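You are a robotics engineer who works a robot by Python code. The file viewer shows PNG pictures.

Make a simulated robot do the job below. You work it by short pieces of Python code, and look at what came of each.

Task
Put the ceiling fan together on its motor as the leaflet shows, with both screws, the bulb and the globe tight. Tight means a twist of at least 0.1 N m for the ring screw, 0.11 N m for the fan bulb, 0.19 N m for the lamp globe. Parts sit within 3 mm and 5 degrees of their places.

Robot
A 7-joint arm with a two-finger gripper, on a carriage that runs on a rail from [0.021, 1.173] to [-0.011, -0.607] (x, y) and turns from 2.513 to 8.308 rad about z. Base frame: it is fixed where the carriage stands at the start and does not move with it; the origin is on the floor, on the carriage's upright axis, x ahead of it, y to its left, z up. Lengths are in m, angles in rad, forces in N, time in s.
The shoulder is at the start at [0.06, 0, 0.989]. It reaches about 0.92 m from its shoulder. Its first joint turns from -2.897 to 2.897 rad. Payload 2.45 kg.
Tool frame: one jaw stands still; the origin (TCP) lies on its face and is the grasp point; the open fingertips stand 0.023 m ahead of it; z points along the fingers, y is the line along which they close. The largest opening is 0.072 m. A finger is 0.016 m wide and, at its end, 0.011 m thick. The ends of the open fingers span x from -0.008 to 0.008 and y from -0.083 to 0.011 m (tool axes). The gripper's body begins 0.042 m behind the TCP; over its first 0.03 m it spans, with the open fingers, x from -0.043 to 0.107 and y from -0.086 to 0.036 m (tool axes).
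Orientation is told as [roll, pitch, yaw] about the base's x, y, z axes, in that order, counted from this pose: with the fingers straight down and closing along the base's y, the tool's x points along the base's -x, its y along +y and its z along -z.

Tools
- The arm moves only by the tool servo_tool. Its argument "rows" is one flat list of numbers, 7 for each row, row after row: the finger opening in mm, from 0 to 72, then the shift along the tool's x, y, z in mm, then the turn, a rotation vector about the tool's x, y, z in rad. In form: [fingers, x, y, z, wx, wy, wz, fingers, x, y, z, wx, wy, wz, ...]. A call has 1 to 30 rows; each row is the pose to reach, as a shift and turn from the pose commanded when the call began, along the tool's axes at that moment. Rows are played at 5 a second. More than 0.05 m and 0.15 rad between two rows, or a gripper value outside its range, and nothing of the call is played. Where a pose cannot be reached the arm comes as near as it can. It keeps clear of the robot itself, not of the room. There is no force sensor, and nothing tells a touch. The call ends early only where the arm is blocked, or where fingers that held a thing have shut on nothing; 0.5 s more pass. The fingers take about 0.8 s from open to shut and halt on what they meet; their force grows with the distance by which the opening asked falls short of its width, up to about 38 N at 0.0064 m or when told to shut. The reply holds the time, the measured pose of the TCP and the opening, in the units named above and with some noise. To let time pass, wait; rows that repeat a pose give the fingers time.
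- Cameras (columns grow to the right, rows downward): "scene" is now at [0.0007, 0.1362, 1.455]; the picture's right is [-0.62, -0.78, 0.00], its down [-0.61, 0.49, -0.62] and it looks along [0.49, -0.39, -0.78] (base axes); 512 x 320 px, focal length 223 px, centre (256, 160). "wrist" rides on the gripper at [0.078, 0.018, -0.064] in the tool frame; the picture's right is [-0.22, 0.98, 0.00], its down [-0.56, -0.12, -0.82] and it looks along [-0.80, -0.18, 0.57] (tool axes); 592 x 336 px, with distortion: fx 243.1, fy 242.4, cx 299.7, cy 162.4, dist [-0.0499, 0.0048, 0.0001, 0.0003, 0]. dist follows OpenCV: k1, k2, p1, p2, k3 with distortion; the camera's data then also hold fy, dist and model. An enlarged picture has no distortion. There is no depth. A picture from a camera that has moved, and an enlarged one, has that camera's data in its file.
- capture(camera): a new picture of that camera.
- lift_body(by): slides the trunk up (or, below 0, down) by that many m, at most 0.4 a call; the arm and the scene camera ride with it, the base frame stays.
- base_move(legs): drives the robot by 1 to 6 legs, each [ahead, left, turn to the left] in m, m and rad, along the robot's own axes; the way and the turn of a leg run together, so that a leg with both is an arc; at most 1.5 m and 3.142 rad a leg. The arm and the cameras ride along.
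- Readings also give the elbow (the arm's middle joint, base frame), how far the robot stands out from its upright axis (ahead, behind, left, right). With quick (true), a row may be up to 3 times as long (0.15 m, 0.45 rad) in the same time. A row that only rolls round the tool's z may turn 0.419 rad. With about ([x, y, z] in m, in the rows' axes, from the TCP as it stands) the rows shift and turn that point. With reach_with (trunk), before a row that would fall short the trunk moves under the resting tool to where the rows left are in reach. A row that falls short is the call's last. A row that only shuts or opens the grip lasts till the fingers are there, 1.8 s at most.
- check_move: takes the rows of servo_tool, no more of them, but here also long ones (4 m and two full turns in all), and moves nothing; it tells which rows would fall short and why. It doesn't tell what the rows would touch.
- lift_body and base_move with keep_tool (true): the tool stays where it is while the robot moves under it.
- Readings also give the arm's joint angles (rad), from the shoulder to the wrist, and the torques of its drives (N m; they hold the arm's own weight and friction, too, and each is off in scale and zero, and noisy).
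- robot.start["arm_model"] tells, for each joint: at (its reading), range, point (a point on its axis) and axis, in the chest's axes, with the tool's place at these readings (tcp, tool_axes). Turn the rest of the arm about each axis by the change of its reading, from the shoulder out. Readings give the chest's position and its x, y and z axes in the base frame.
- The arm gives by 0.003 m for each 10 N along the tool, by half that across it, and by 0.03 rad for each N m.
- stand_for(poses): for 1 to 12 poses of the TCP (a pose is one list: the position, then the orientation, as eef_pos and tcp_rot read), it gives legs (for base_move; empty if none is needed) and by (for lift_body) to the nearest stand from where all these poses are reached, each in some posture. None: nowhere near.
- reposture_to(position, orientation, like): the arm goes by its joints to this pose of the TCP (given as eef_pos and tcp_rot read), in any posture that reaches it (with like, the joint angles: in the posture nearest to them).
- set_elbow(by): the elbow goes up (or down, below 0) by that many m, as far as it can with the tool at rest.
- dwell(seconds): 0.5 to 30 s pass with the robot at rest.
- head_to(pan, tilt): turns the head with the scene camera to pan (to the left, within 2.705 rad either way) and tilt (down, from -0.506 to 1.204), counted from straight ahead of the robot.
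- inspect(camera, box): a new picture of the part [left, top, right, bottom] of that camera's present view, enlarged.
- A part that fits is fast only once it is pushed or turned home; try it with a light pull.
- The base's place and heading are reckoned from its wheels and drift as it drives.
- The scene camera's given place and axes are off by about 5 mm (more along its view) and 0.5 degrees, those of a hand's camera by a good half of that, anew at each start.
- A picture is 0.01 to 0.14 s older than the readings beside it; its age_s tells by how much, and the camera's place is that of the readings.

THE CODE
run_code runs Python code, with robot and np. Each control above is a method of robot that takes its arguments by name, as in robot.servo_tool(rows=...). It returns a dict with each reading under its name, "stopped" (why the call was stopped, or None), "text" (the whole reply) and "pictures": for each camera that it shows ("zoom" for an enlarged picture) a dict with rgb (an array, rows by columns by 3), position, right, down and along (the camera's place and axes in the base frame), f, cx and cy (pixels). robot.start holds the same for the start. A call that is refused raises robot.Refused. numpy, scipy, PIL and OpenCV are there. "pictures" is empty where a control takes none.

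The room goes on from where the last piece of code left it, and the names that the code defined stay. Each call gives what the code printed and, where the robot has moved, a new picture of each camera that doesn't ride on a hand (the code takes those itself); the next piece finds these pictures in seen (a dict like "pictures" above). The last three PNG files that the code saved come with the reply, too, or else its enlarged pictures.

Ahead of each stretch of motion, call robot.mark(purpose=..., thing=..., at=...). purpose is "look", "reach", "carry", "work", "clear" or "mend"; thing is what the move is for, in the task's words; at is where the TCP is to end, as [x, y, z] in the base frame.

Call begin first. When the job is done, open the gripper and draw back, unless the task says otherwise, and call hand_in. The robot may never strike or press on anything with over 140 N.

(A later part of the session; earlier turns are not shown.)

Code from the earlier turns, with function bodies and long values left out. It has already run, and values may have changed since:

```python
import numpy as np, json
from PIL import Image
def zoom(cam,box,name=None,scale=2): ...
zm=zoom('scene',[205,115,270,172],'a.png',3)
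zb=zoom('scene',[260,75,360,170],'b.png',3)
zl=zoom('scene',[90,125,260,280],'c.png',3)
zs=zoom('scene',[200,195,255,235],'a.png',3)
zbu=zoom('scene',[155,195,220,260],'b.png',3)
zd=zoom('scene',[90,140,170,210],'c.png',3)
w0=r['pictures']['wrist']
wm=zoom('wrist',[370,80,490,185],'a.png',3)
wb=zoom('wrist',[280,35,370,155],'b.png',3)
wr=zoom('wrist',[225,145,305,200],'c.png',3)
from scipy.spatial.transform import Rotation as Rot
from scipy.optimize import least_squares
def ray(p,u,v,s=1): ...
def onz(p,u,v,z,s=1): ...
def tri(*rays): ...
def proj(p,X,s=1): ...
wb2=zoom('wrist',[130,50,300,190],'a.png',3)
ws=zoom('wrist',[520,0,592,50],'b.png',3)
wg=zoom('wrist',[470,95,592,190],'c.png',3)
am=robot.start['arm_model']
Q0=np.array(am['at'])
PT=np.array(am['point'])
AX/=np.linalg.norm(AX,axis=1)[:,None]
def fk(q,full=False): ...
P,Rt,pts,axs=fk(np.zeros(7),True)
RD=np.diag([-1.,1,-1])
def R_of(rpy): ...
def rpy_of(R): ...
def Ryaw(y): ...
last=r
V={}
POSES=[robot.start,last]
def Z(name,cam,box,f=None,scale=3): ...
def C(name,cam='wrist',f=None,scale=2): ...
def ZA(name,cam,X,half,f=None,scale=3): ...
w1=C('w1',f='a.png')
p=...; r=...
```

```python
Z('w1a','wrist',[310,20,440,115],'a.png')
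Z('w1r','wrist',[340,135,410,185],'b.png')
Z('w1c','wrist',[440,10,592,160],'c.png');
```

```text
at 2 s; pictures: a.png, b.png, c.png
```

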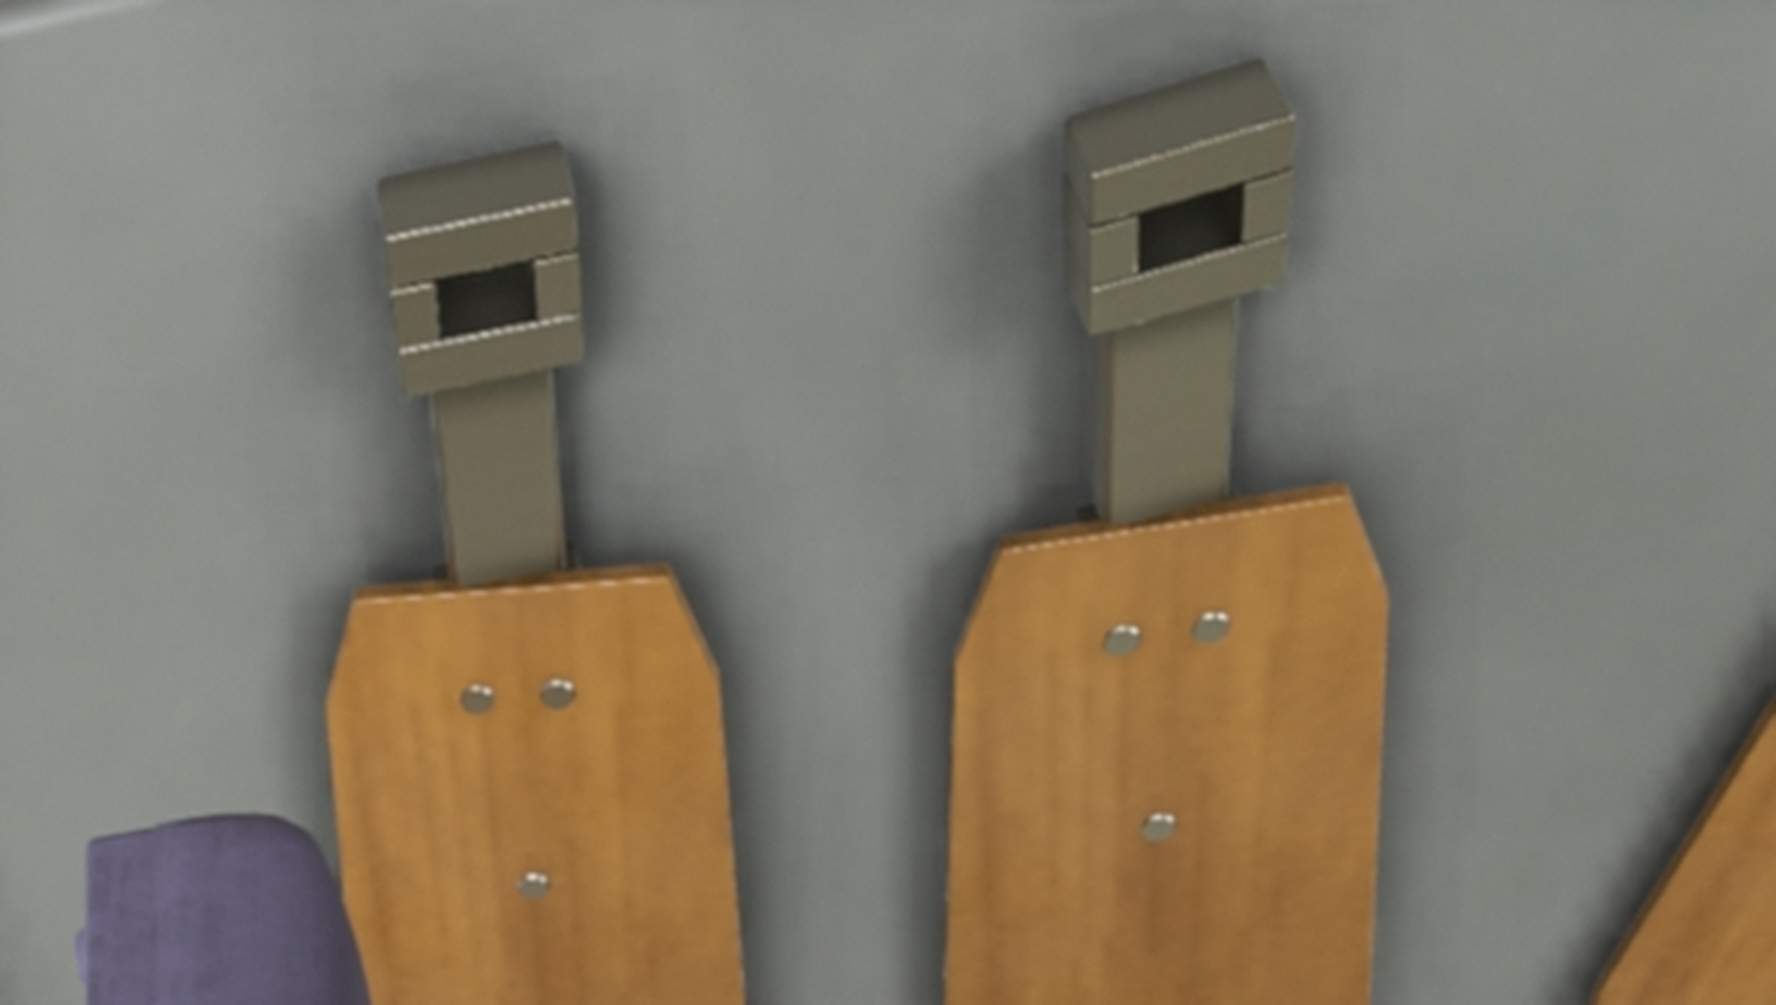

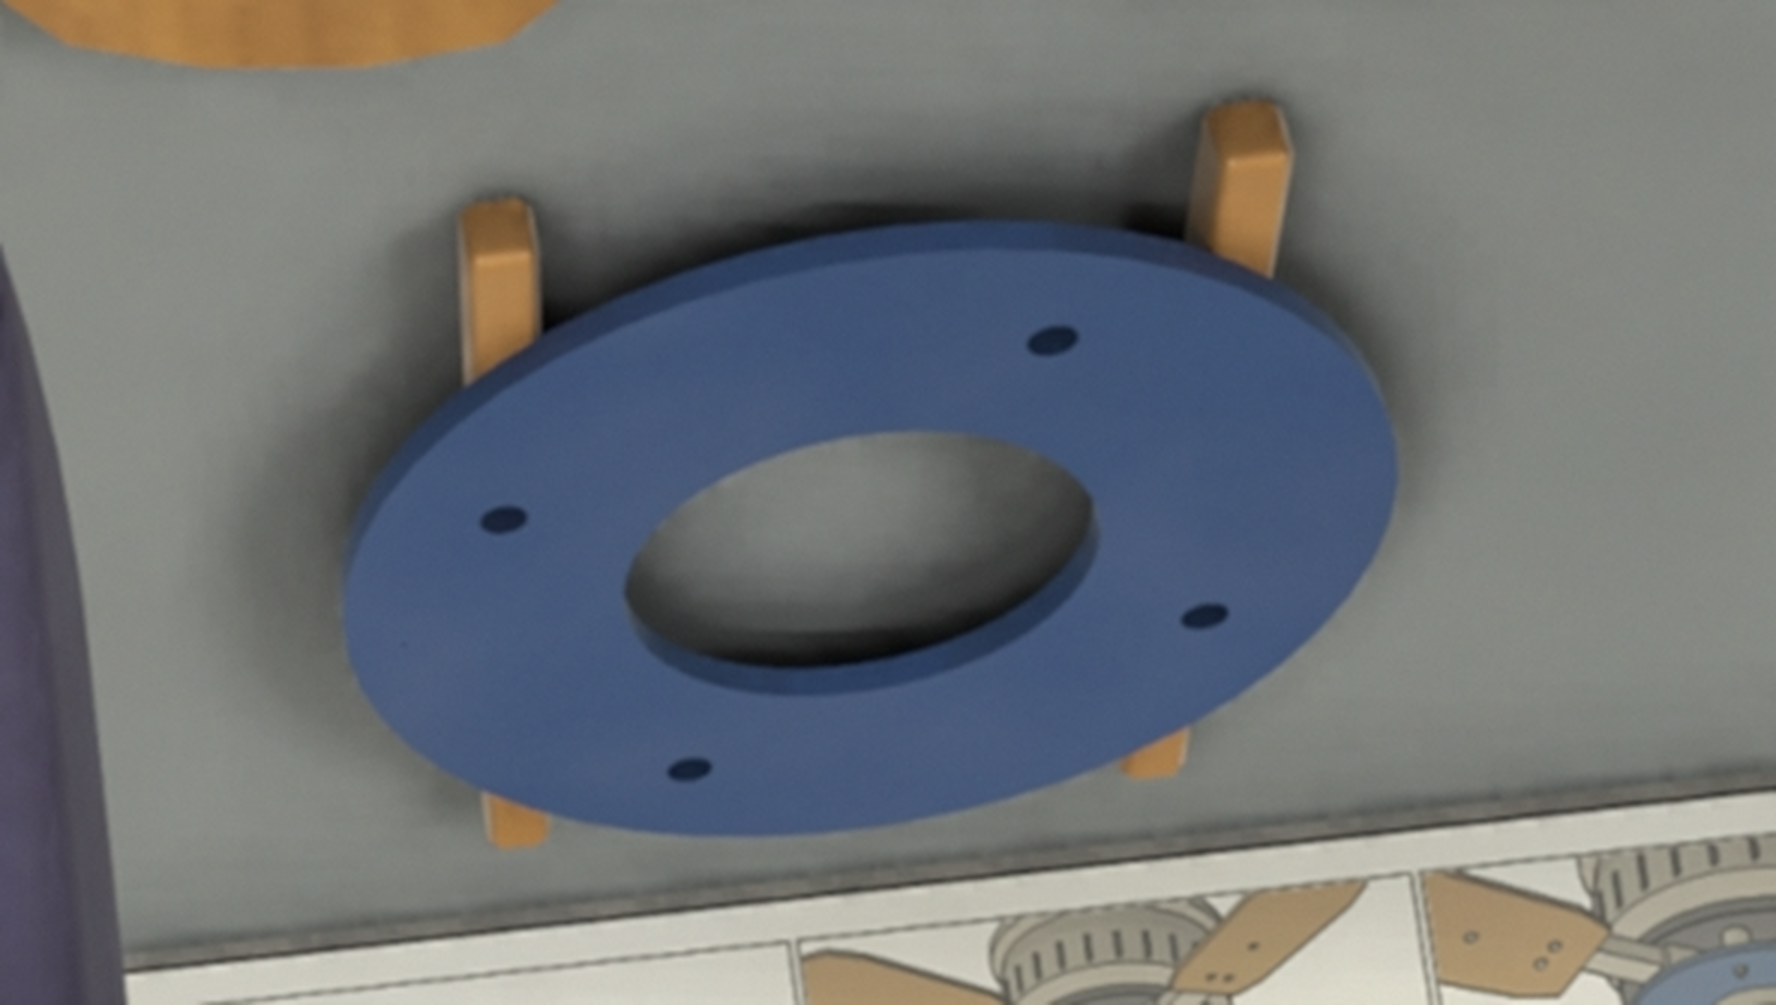

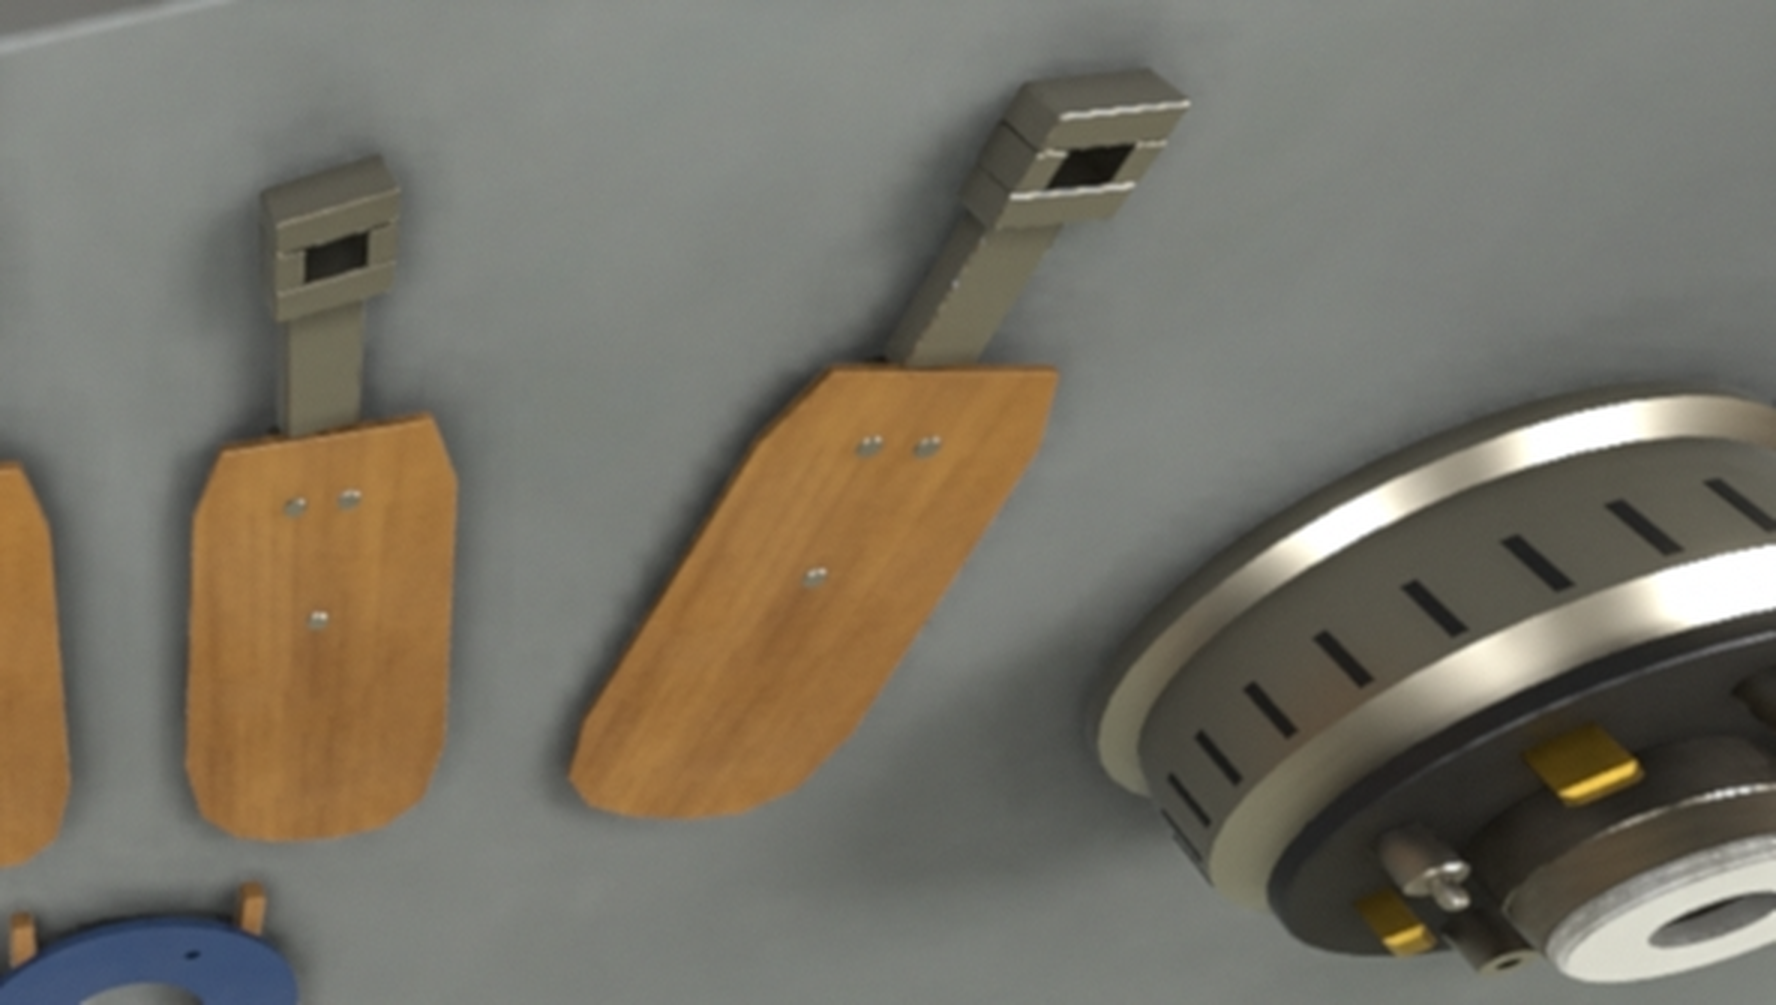

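```python
OBS=[]
def ob(view,s=3,sig=1.0,**pts):
    for k,(u,v) in pts.items():
        OBS[:]=[o for o in OBS if not(o[0]==view and o[1]==k)]
        OBS.append((view,k,u/s,v/s,sig))
ob('zm',sock=(731,187),postA=(884,413),pin1=(523,349),pin2=(940,139),postB=(604,138))
ob('wm',sock=(953,830),postA=(984,583),pin1=(1198,742),pin2=(664,803))
ob('s1m',sock=(688,375),postA=(863,664),pin1=(409,587),pin2=(1018,273))
ob('w1c',postB=(1508,964),pin2=(1456,904),b1h=(1091,165),b1l=(928,446),b1r=(869,446),b1t=(815,577))
ob('zb',h1=(601,258),h2=(671,179),h3=(534,132),h4=(462,207),b1l=(612,689),b1r=(641,679),b1t=(556,613),b1h=(755,810),b2t=(840,480),b4t=(1013,156))
ob('wr',h1=(930,372),h2=(558,511),h3=(851,711),h4=(1210,590))
ob('w1r',h1=(1052,341),h2=(503,520),h3=(689,769),h4=(1204,616))
ob('wb',b1l=(912,524),b1r=(850,522),b1h=(880,229),b2t=(307,711),b2l=(249,578),b2r=(197,584))
ob('wb2',b2h=(963,178),b3h=(553,213),b3t=(808,540),b3l=(749,432),b3r=(707,434),b4t=(686,801))
ob('w1a',b3h=(487,301),b3r=(477,698),b3l=(558,693),b3t=(534,885),b2h=(1190,227),b2r=(1122,640),b2l=(1211,626),b2t=(1159,826))
ob('s1b',h1=(577,272),h2=(657,190),h3=(542,142),h4=(459,220),b1h=(600,869),b1l=(488,736),b1r=(520,724),b1t=(453,652),b2h=(959,666),b2l=(813,570),b2r=(836,557),b2t=(752,507),b3l=(1020,463),b3r=(1042,452),b3t=(963,402),b4h=(1169,273),b4l=(1038,211),b4r=(1055,202),b4t=(978,167))
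ob('zs',sA=(1096,405),sB=(379,523));ob('ws',sA=(793,130),sB=(1557,477))
ob('zd',dh=(796,557),dc=(1055,503),db=(1148,648));ob('wg',dh=(1595,428),dc=(1372,388),db=(1172,173))
STAND={0:0}   # pose index -> stand; default CUR
def stand_of(i): return max([s for k,s in STAND.items() if k<=i],key=lambda s:s)
STAND[1]=1
CAL={'wrist':np.zeros(6),'scene':np.zeros(6)};SOFF={0:np.zeros(3),1:np.zeros(3)};REF=1
def corr(p,cal=None,soff=None):
    cal=CAL if cal is None else cal;soff=SOFF if soff is None else soff
    c=cal[p['cam']];R=np.array([p['right'],p['down'],p['along']]).T
    pos=np.array(p['position'])+R@c[:3];R=R@Rot.from_rotvec(c[3:]).as_matrix()
    s=soff[stand_of(p['pose'])];Rz=Rot.from_rotvec([0,0,s[2]]).as_matrix()
    pos=Rz@pos+[s[0],s[1],0];R=Rz@R
    q=dict(p);q.update(position=pos,right=R[:,0],down=R[:,1],along=R[:,2]);return q
PTS={};EXTRA=[]
def BA(show=True):
    names=sorted({o[1] for o in OBS});names=[n for n in names if len({(V[o[0]]['cam'],V[o[0]]['pose']) for o in OBS if o[1]==n})>1]
    for n in names:
        if n not in PTS: PTS[n]=tri(*[ray(corr(V[o[0]]),o[2],o[3]) for o in OBS if o[1]==n])[0]
    ss=[s for s in SOFF if s!=REF];idx={n:i for i,n in enumerate(names)}
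    byv={}
    for o in OBS:
        if o[1] in idx: byv.setdefault(o[0],[]).append(o)
    def unpack(x):
        cal={'wrist':x[:6],'scene':x[6:12]};so={REF:np.zeros(3)}
        for i,s in enumerate(ss): so[s]=x[12+3*i:15+3*i]
        return cal,so,x[12+3*len(ss):].reshape(-1,3)
    def res(x):
        cal,so,P=unpack(x);out=[]
        for v,os_ in byv.items():
            uv=proj(corr(V[v],cal,so),P[[idx[o[1]] for o in os_]])
            out.append(((uv-np.array([[o[2],o[3]] for o in os_]))/np.array([[o[4]*0.5] for o in os_])).ravel())
        out+= [cal['wrist']/[.003,.003,.004,.005,.005,.005],cal['scene']/[.005,.005,.008,.009,.009,.009]]+[so[s]/[.005,.005,.008] for s in ss]
        for f in EXTRA: out.append(np.atleast_1d(f(cal,{n:P[i] for n,i in idx.items()})))
        return np.concatenate(out)
    x0=np.concatenate([CAL['wrist'],CAL['scene']]+[SOFF[s] for s in ss]+[PTS[n] for n in names])
    sol=least_squares(res,x0,loss='soft_l1',x_scale=1e-3)
    cal,so,P=unpack(sol.x);CAL.update(cal);SOFF.update(so)
    for n,i in idx.items(): PTS[n]=P[i]
    sd=np.sqrt(np.diag(np.linalg.inv(sol.jac.T@sol.jac)))
    print('wrist',cal['wrist']*1e3,'sd',sd[:6]*1e3);print('scene',cal['scene']*1e3,'sd',sd[6:12]*1e3);print(so,'rms',np.sqrt(np.mean(sol.fun**2)))
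    k=0
    for v,os_ in byv.items():
        for o in os_:
            e=sol.fun[k:k+2];k+=2
            if np.abs(e).max()>3: print('  big',v,o[1],e)
    if show:
        for n in names: print(n,PTS[n],sd[12+3*len(ss)+3*idx[n]:][:3]*1e3)
EXTRA.append(lambda c,P:np.array([P['h1'][2]-P['h3'][2],P['h2'][2]-P['h4'][2],P['b1t'][2]-P['b4t'][2],P['b1t'][2]-P['b3t'][2],P['b1t'][2]-P['b2t'][2],P['b1h'][2]-P['b3h'][2],P['sA'][2]-P['sB'][2],P['postA'][2]-P['postB'][2]])/0.0002)
BA()
```

```text
wrist [-0.9819  0.0728 -0.6805 -2.4958  1.0791  0.7857] sd [3.0377 2.6711 3.6912 3.3114 3.4147 2.5098]
scene [-2.5671  0.9251 -2.3501 10.5063 -0.2384  2.1828] sd [4.3341 3.1016 5.416  2.9884 3.2778 3.6163]
{1: array([0., 0., 0.]), 0: array([ 0.0001, -0.0013,  0.0042])} rms 0.917010617718102
  big wb2 b3h [3.8534 0.0426]
b1h [ 0.3282 -0.397   0.7587] [4.7202 3.8508 5.5004]
b1l [ 0.4141 -0.3998  0.7563] [5.3087 3.9636 5.5653]
b1r [ 0.4122 -0.4156  0.7536] [5.292  3.8733 5.5892]
b1t [ 0.4625 -0.4137  0.7565] [5.6952 3.995  5.6015]
b2h [ 0.3083 -0.5873  0.76  ] [4.5309 3.1312 5.5034]
b2l [ 0.3926 -0.5727  0.758 ] [5.1068 3.2836 5.5547]
b2r [ 0.394  -0.5883  0.7553] [5.1276 3.27   5.589 ]
b2t [ 0.4434 -0.5761  0.7565] [5.503  3.3785 5.5996]
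b3h [ 0.2951 -0.7031  0.7588] [4.4901 3.2335 5.5045]
b3l [ 0.3789 -0.6973  0.7589] [5.0509 3.3349 5.5764]
b3r [ 0.3788 -0.7131  0.756 ] [5.0648 3.3791 5.61  ]
b3t [ 0.4293 -0.7064  0.7565] [5.4441 3.4672 5.6046]
b4t [ 0.559  -0.8417  0.7565] [6.7789 4.4998 5.6062]
db [0.5848 0.1511 0.736 ] [7.2473 8.6532 5.8287]
dc [0.5853 0.1513 0.8046] [7.1812 8.6478 5.3104]
dh [0.6106 0.2093 0.8051] [7.4861 9.2173 5.3002]
h1 [ 0.6318 -0.6087  0.7566] [7.0447 3.7871 5.7855]
h2 [ 0.6586 -0.6851  0.7564] [7.337  3.9159 5.7926]
h3 [ 0.735  -0.659   0.7565] [8.0956 4.0905 5.7961]
h4 [ 0.7086 -0.5826  0.7564] [7.8069 4.0128 5.7956]
pin1 [ 0.5431 -0.1331  0.8656] [6.3802 6.0675 4.8214]
pin2 [ 0.5411 -0.2478  0.8658] [6.2739 5.1675 4.7913]
postA [ 0.4845 -0.1891  0.8565] [5.8385 5.5254 4.8657]
postB [ 0.5997 -0.1915  0.8565] [6.8276 5.7058 4.8733]
sA [ 0.298  -0.032   0.7557] [4.9534 6.6634 5.4737]
sB [0.3462 0.0565 0.7556] [5.394  7.5102 5.4794]
sock [ 0.5416 -0.19    0.882 ] [6.3    5.6043 4.7089]
at 2 s; pictures: none, as the robot has not moved
```

```python
Z('f1','wrist',[270,85,360,230],'a.png')
Z('f2','wrist',[95,115,190,240],'b.png')
# nominal mount from the start pose
R0=np.array(am['tool_axes']).T;P0=np.array(am['tcp'])+[0,0,0.989]
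MT=R0.T@(w0['position']-P0);MR=R0.T@np.array([w0['right'],w0['down'],w0['along']]).T
print(MT,MR.T)
def tool_from(p):
    Rc=np.array([p['right'],p['down'],p['along']]).T
    R=Rot.from_matrix(Rc@np.linalg.inv(MR)).as_matrix();return np.array(p['position'])-R@MT,R
P,R=tool_from(w1);print(P,rpy_of(R))
for X in ([.008,0,.023],[-.008,0,.023],[.008,0,-.02],[.008,.011,.023]): print(X,proj(V['f1'],P+R@X,3))
for X in ([.008,-.0723,.023],[-.008,-.0723,.023],[.008,-.0723,-.02]): print(X,proj(V['f2'],P+R@X,3))
```

```text
[ 0.0784  0.0167 -0.0634] [[-0.2183  0.9759  0.0001]
 [-0.5612 -0.1255 -0.818 ]
 [-0.7983 -0.1787  0.575 ]]
[ 0.138  -0.7319  1.1001] [ 0.0001 -0.002  -0.0074]
[0.008, 0, 0.023] [[768.5032  90.9205]]
[-0.008, 0, 0.023] [[817.7502 260.55  ]]
[0.008, 0, -0.02] [[764.4239 656.2942]]
[0.008, 0.011, 0.023] [[935.4545  61.242 ]]
[0.008, -0.0723, 0.023] [[1038.0407   72.3714]]
[-0.008, -0.0723, 0.023] [[1190.7689  226.3803]]
[0.008, -0.0723, -0.02] [[758.4029 671.9828]]
at 2 s; pictures: a.png, b.png
```

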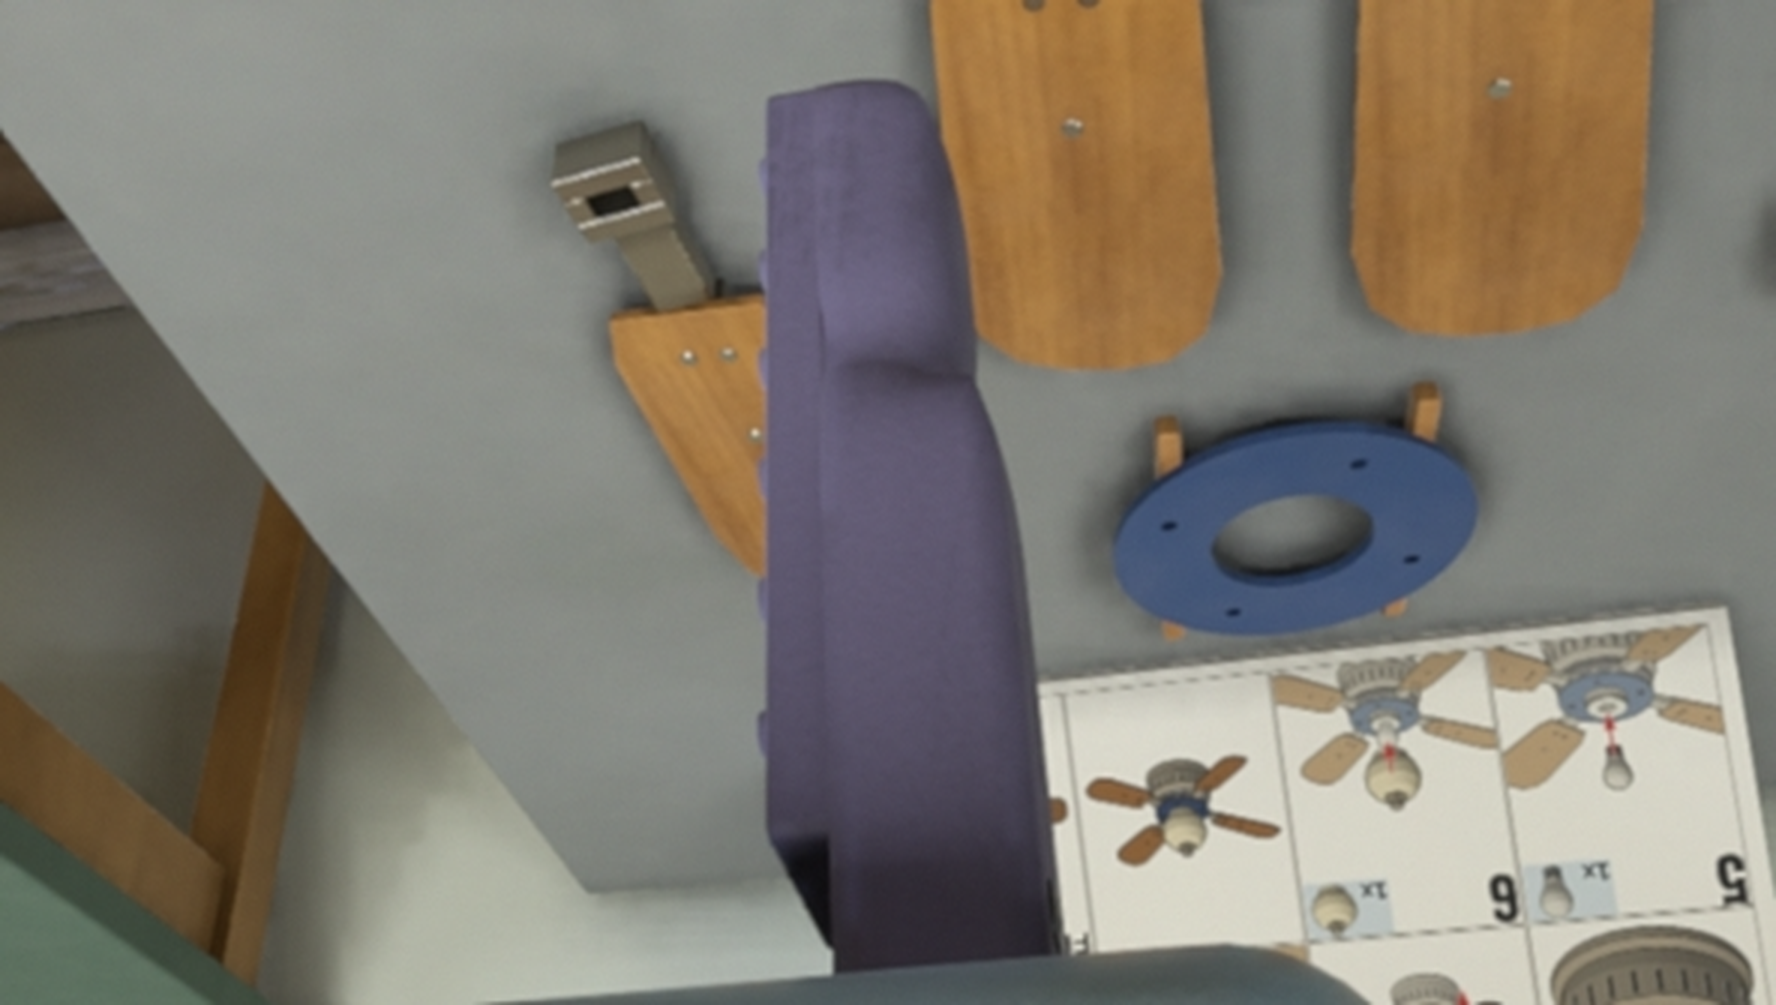

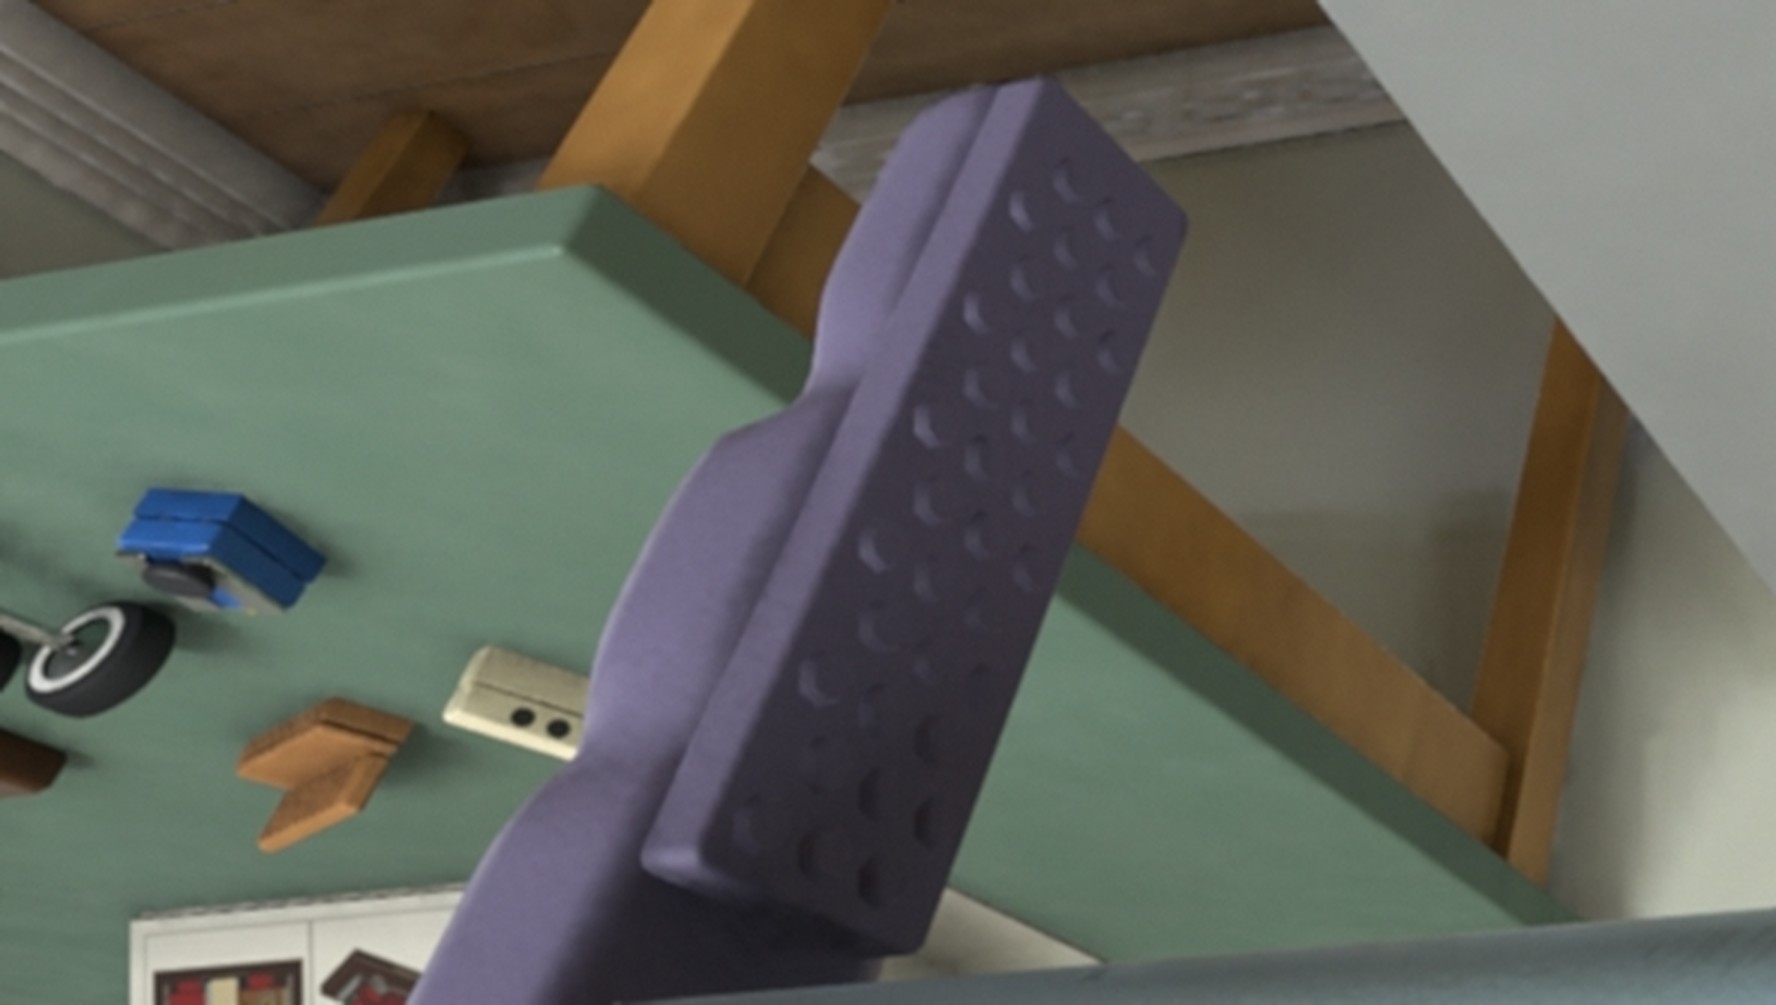

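```python
from scipy.interpolate import BSpline
from scipy.spatial.transform import Slerp
ob('f1',b4h=(612,201),b4r=(688,357),b4l=(728,354))
CMD={'P':P.copy(),'R':Ryaw(-0.0075),'g':72.0};CMD['P'][2]=1.0995
LOG=[]
def tool():
    return tool_from(robot.capture(camera='wrist')['pictures']['wrist'])
def rows_of(seq,about=None):
    rows=[];a=np.zeros(3) if about is None else np.array(about)
    for P,R,g in seq:
        d=CMD['R'].T@((P+R@a)-(CMD['P']+CMD['R']@a))*1000
        rows+=[float(g),*map(float,d),*map(float,Rot.from_matrix(CMD['R'].T@R).as_rotvec())]
    return rows
def report(r,quiet=False):
    global last
    last=r;POSES.append(r);Pm,Rm=tool();LOG.append((r,Pm,Rm,CMD['P'].copy(),CMD['R'].copy()))
    if not quiet or r['stopped']:
        print('t',r['time'],'stopped',r['stopped'],'P',Pm,'rpy',rpy_of(Rm),'g',r['grip_width'],'\n  err mm',(Pm-CMD['P'])*1e3,'rot',Rot.from_matrix(Rm@CMD['R'].T).as_rotvec(),'\n  q',r['joint angles'],'tau',r['joint torques'])
        known=('time','eef_pos','tcp_rot','grip_width','joint','elbow','trunk','robot x','stands','chest','head')
        for l in r['text'].split('\n'):
            if not l.startswith(known): print('  >>',l)
def play(seq,about=None,quiet=False,**kw):
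    for i in range(0,len(seq),30):
        s=seq[i:i+30]
        if about is not None: kw['about']=[float(x) for x in about]
        r=robot.servo_tool(rows=rows_of(s,about),**kw)
        CMD.update(P=np.array(s[-1][0],float),R=s[-1][1].copy(),g=s[-1][2])
        report(r,quiet or i+30<len(seq))
        if r['stopped']: break
    return r
def plan(pts,R=None,g=None,v=0.2,w=0.7,rs=(0,1),gs=(0,1),acc=0.5):
    """B-spline through control points pts (last is the goal); turn during path share rs; fingers during gs"""
    cp=np.array([CMD['P']]+[np.array(p,float) for p in pts]);k=min(2,len(cp)-1)
    kn=np.concatenate([np.zeros(k),np.linspace(0,1,len(cp)-k+1),np.ones(k)])
    X=BSpline(kn,cp,k)(np.linspace(0,1,801));L=np.concatenate([[0],np.cumsum(np.linalg.norm(np.diff(X,axis=0),axis=1))])
    s=np.linspace(0,1,801)
    if L[-1]>1e-6: X=np.stack([np.interp(s*L[-1],L,X[:,i]) for i in range(3)],1)
    if R is None: rv=np.zeros(3)
    elif np.shape(R)==(3,): rv=np.array(R)
    else: rv=Rot.from_matrix(R@CMD['R'].T).as_rotvec()
    a=np.clip((s-rs[0])/(rs[1]-rs[0]),0,1);g=CMD['g'] if g is None else g
    dt=np.maximum(np.maximum(np.diff(s)*L[-1]/v,np.diff(a)*np.linalg.norm(rv)/w),1e-7);T=np.concatenate([[0],np.cumsum(dt)])
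    ta=min(acc,T[-1]);n=max(1,int(np.ceil((T[-1]+ta)/0.2)));tt=np.linspace(0,T[-1]+ta,n+1)[1:]
    f=np.where(tt<ta,tt**2/(2*ta),np.where(tt>T[-1],T[-1]-(T[-1]+ta-tt)**2/(2*ta),tt-ta/2))
    si=np.interp(f,T,s);seq=[]
    for x in si:
        b=np.clip((x-gs[0])/(gs[1]-gs[0]),0,1)
        seq.append((np.array([np.interp(x,s,X[:,i]) for i in range(3)]),Rot.from_rotvec(rv*np.interp(x,s,a)).as_matrix()@CMD['R'],g if b>0 else CMD['g']))
    return seq
def go(pts,R=None,g=None,quiet=False,**kw):
    if np.ndim(pts)==1: pts=[pts]
    return play(plan(pts,R,g,**kw),quiet=quiet)
def chk(seq):
    st=max(1,int(np.ceil(len(seq)/30)));s=seq[::-1][::st][::-1]
    print(len(seq),robot.check_move(rows=rows_of(s))['text'])
def grip(g,n=1,**kw): return play([(CMD['P'],CMD['R'],g)]*n,**kw)
seq=plan([[0.333,-0.690,0.92],[0.333,-0.690,0.812]],Ryaw(-0.012),40)
chk(seq)
```

```text
12 every row is in reach
at 2 s; pictures: scene
```

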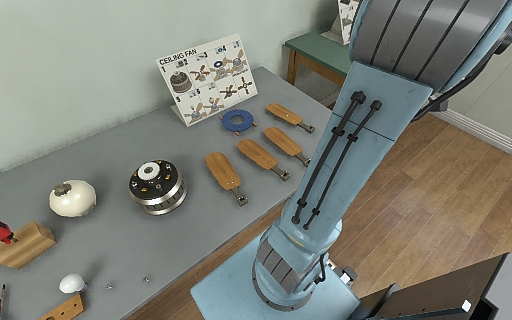

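```python
robot.mark(purpose='reach',thing='fan blade',at=[0.333,-0.692,0.763])
play(seq)
C('w2',f='a.png');
ZA('w2a','wrist',PTS['b3h'],0.03,'b.png')
ZA('w2b','wrist',PTS['b3l'],0.05,'c.png');
```

```text
t 5.2 stopped None P [ 0.3305 -0.692   0.8115] rpy [ 0.0001 -0.0019 -0.006 ] g 0.0402 
  err mm [-2.4827 -2.0344 -0.4626] rot [ 0.0001 -0.0019  0.006 ] 
  q [1.009, 0.705, 0.131, 2.032, -0.333, 0.483, -0.838] tau [1.11, -20.89, 0.95, -6.08, 0.05, -0.19, 0.36]
at 5 s; pictures: scene, a.png, b.png, c.png
```

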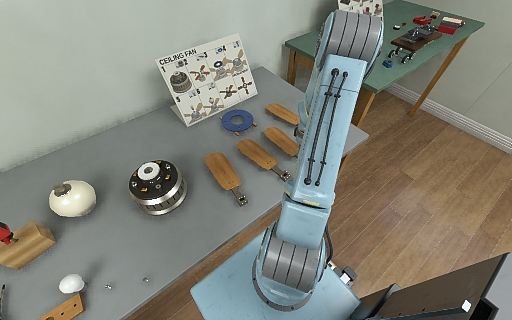

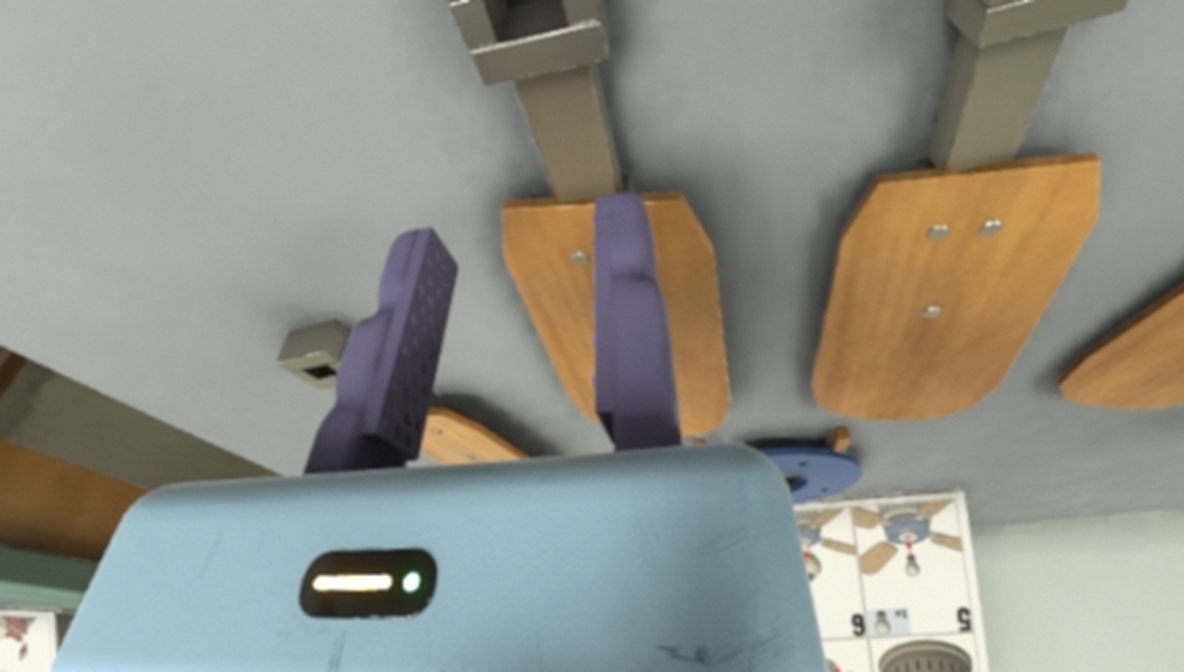

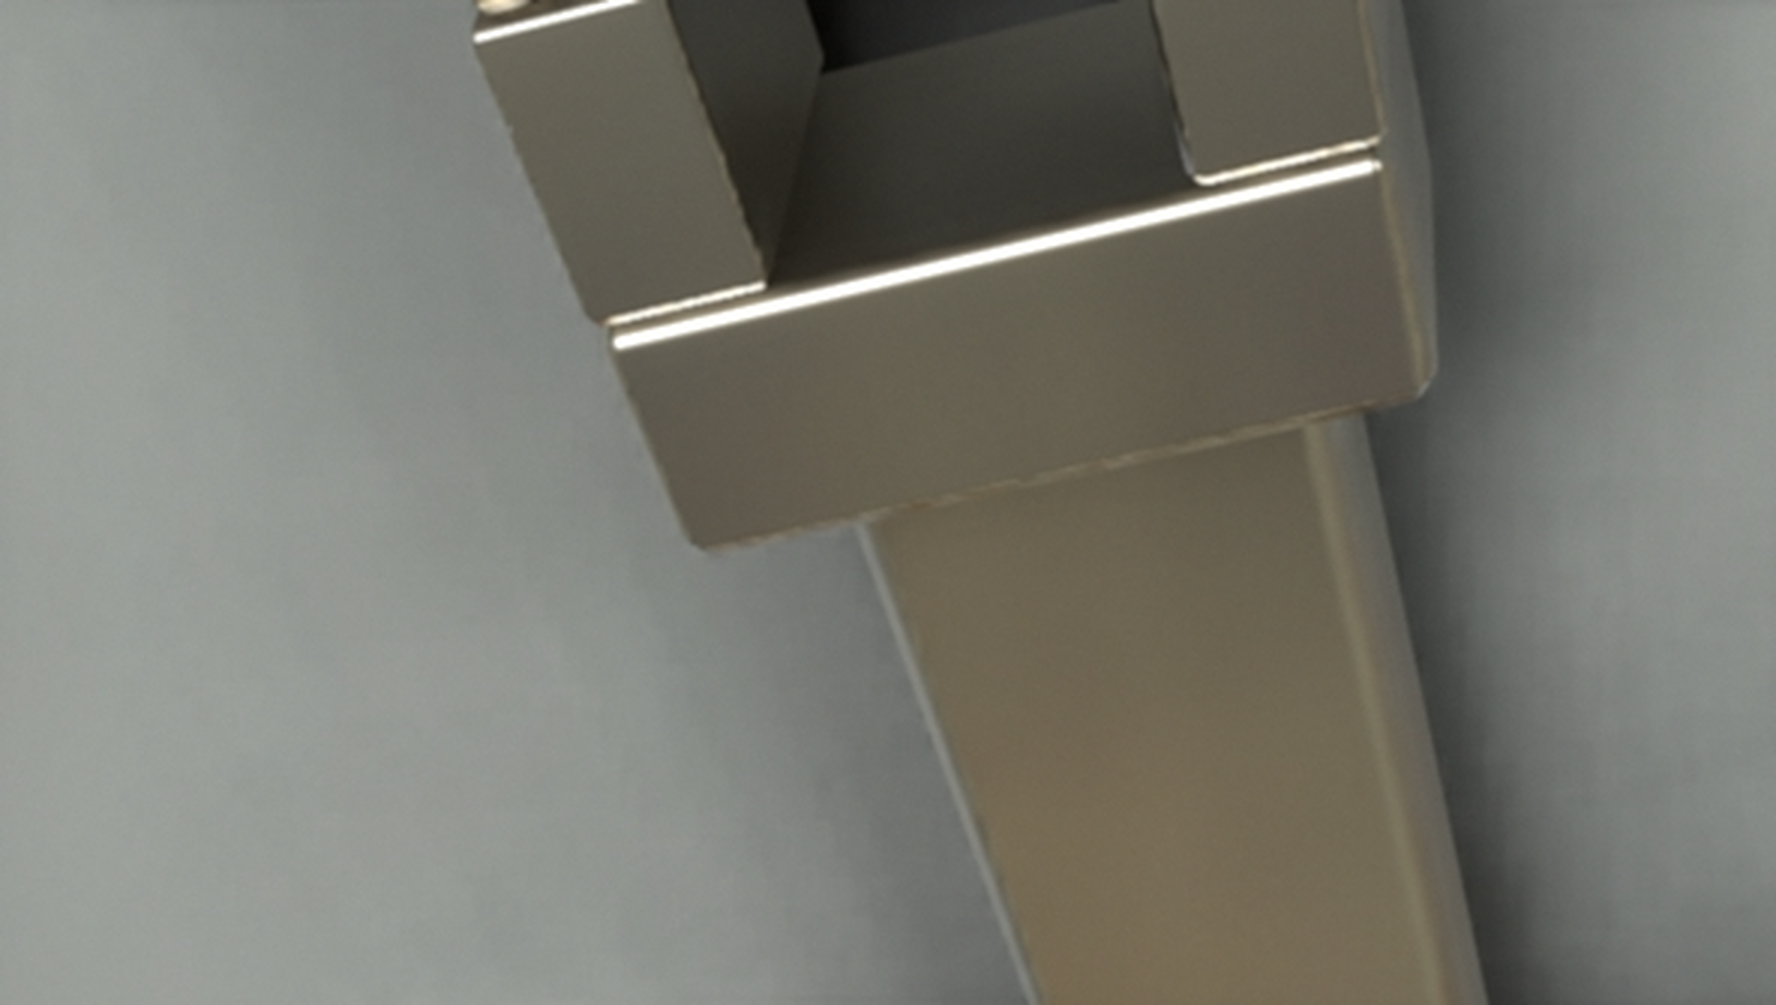

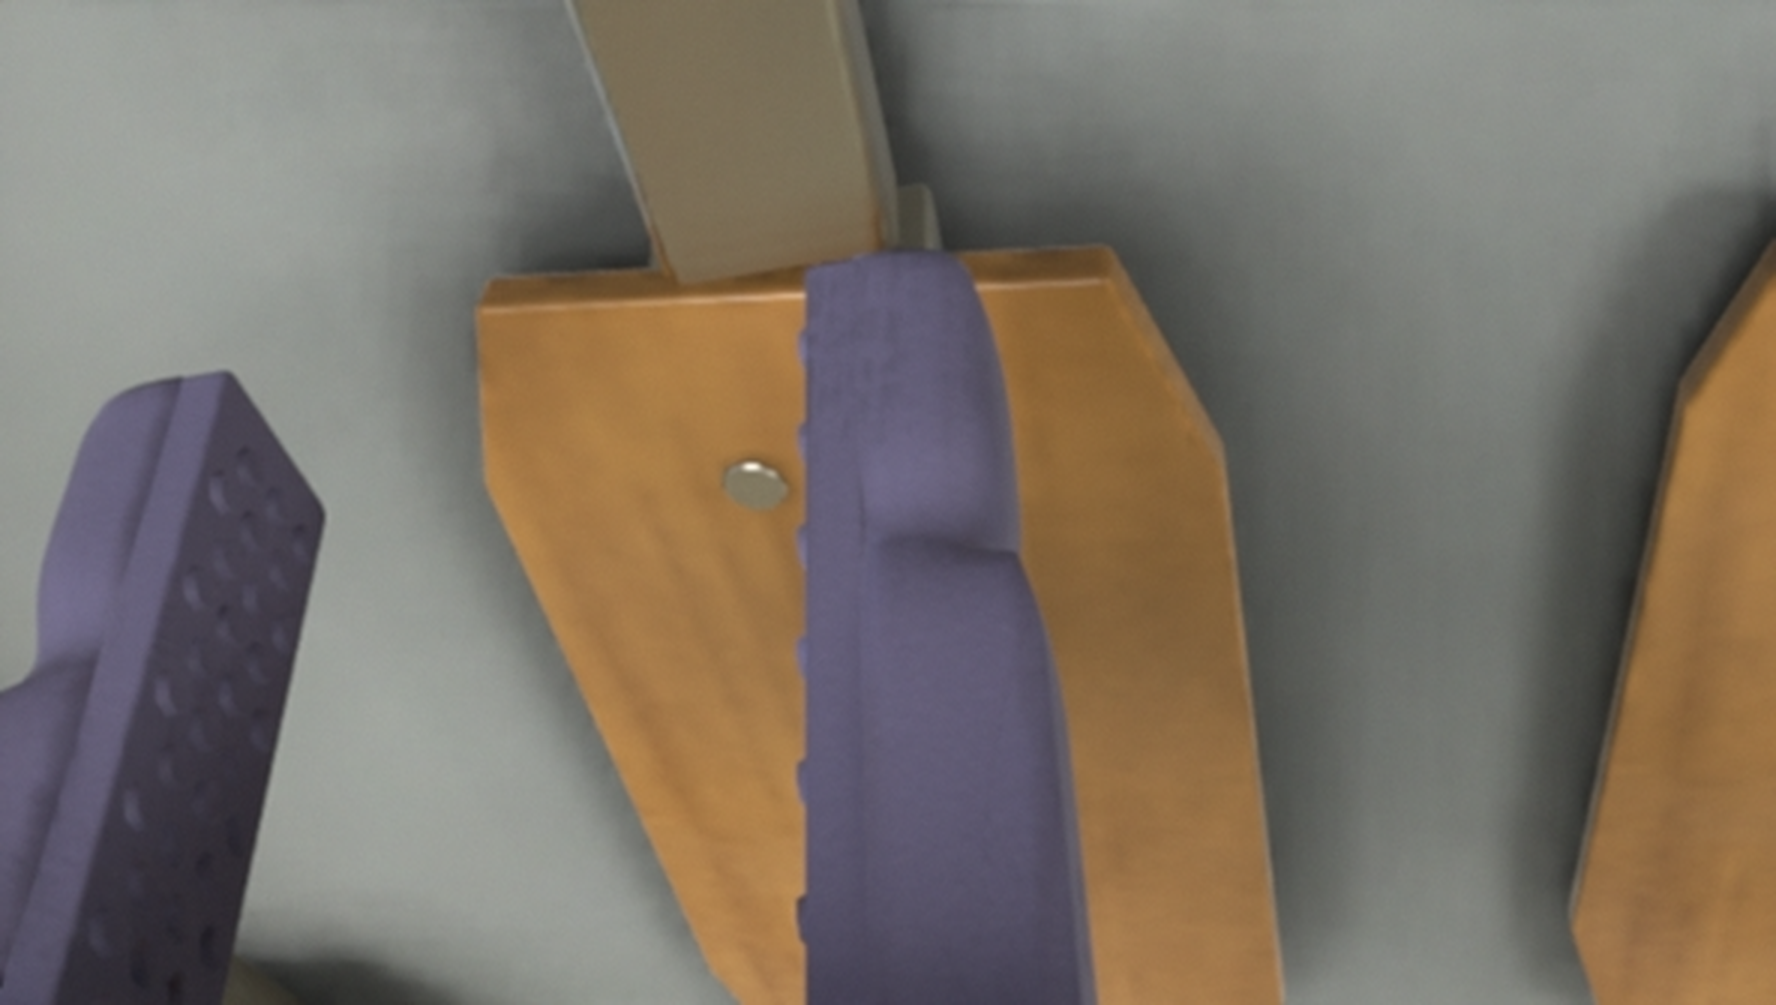

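```python
ZA('w2c','wrist',(PTS['b2l']+PTS['b2t'])/2,0.04,'a.png')
Z('w2d','wrist',[385,205,445,260],'b.png');
```

```text
at 5 s; pictures: a.png, b.png
```

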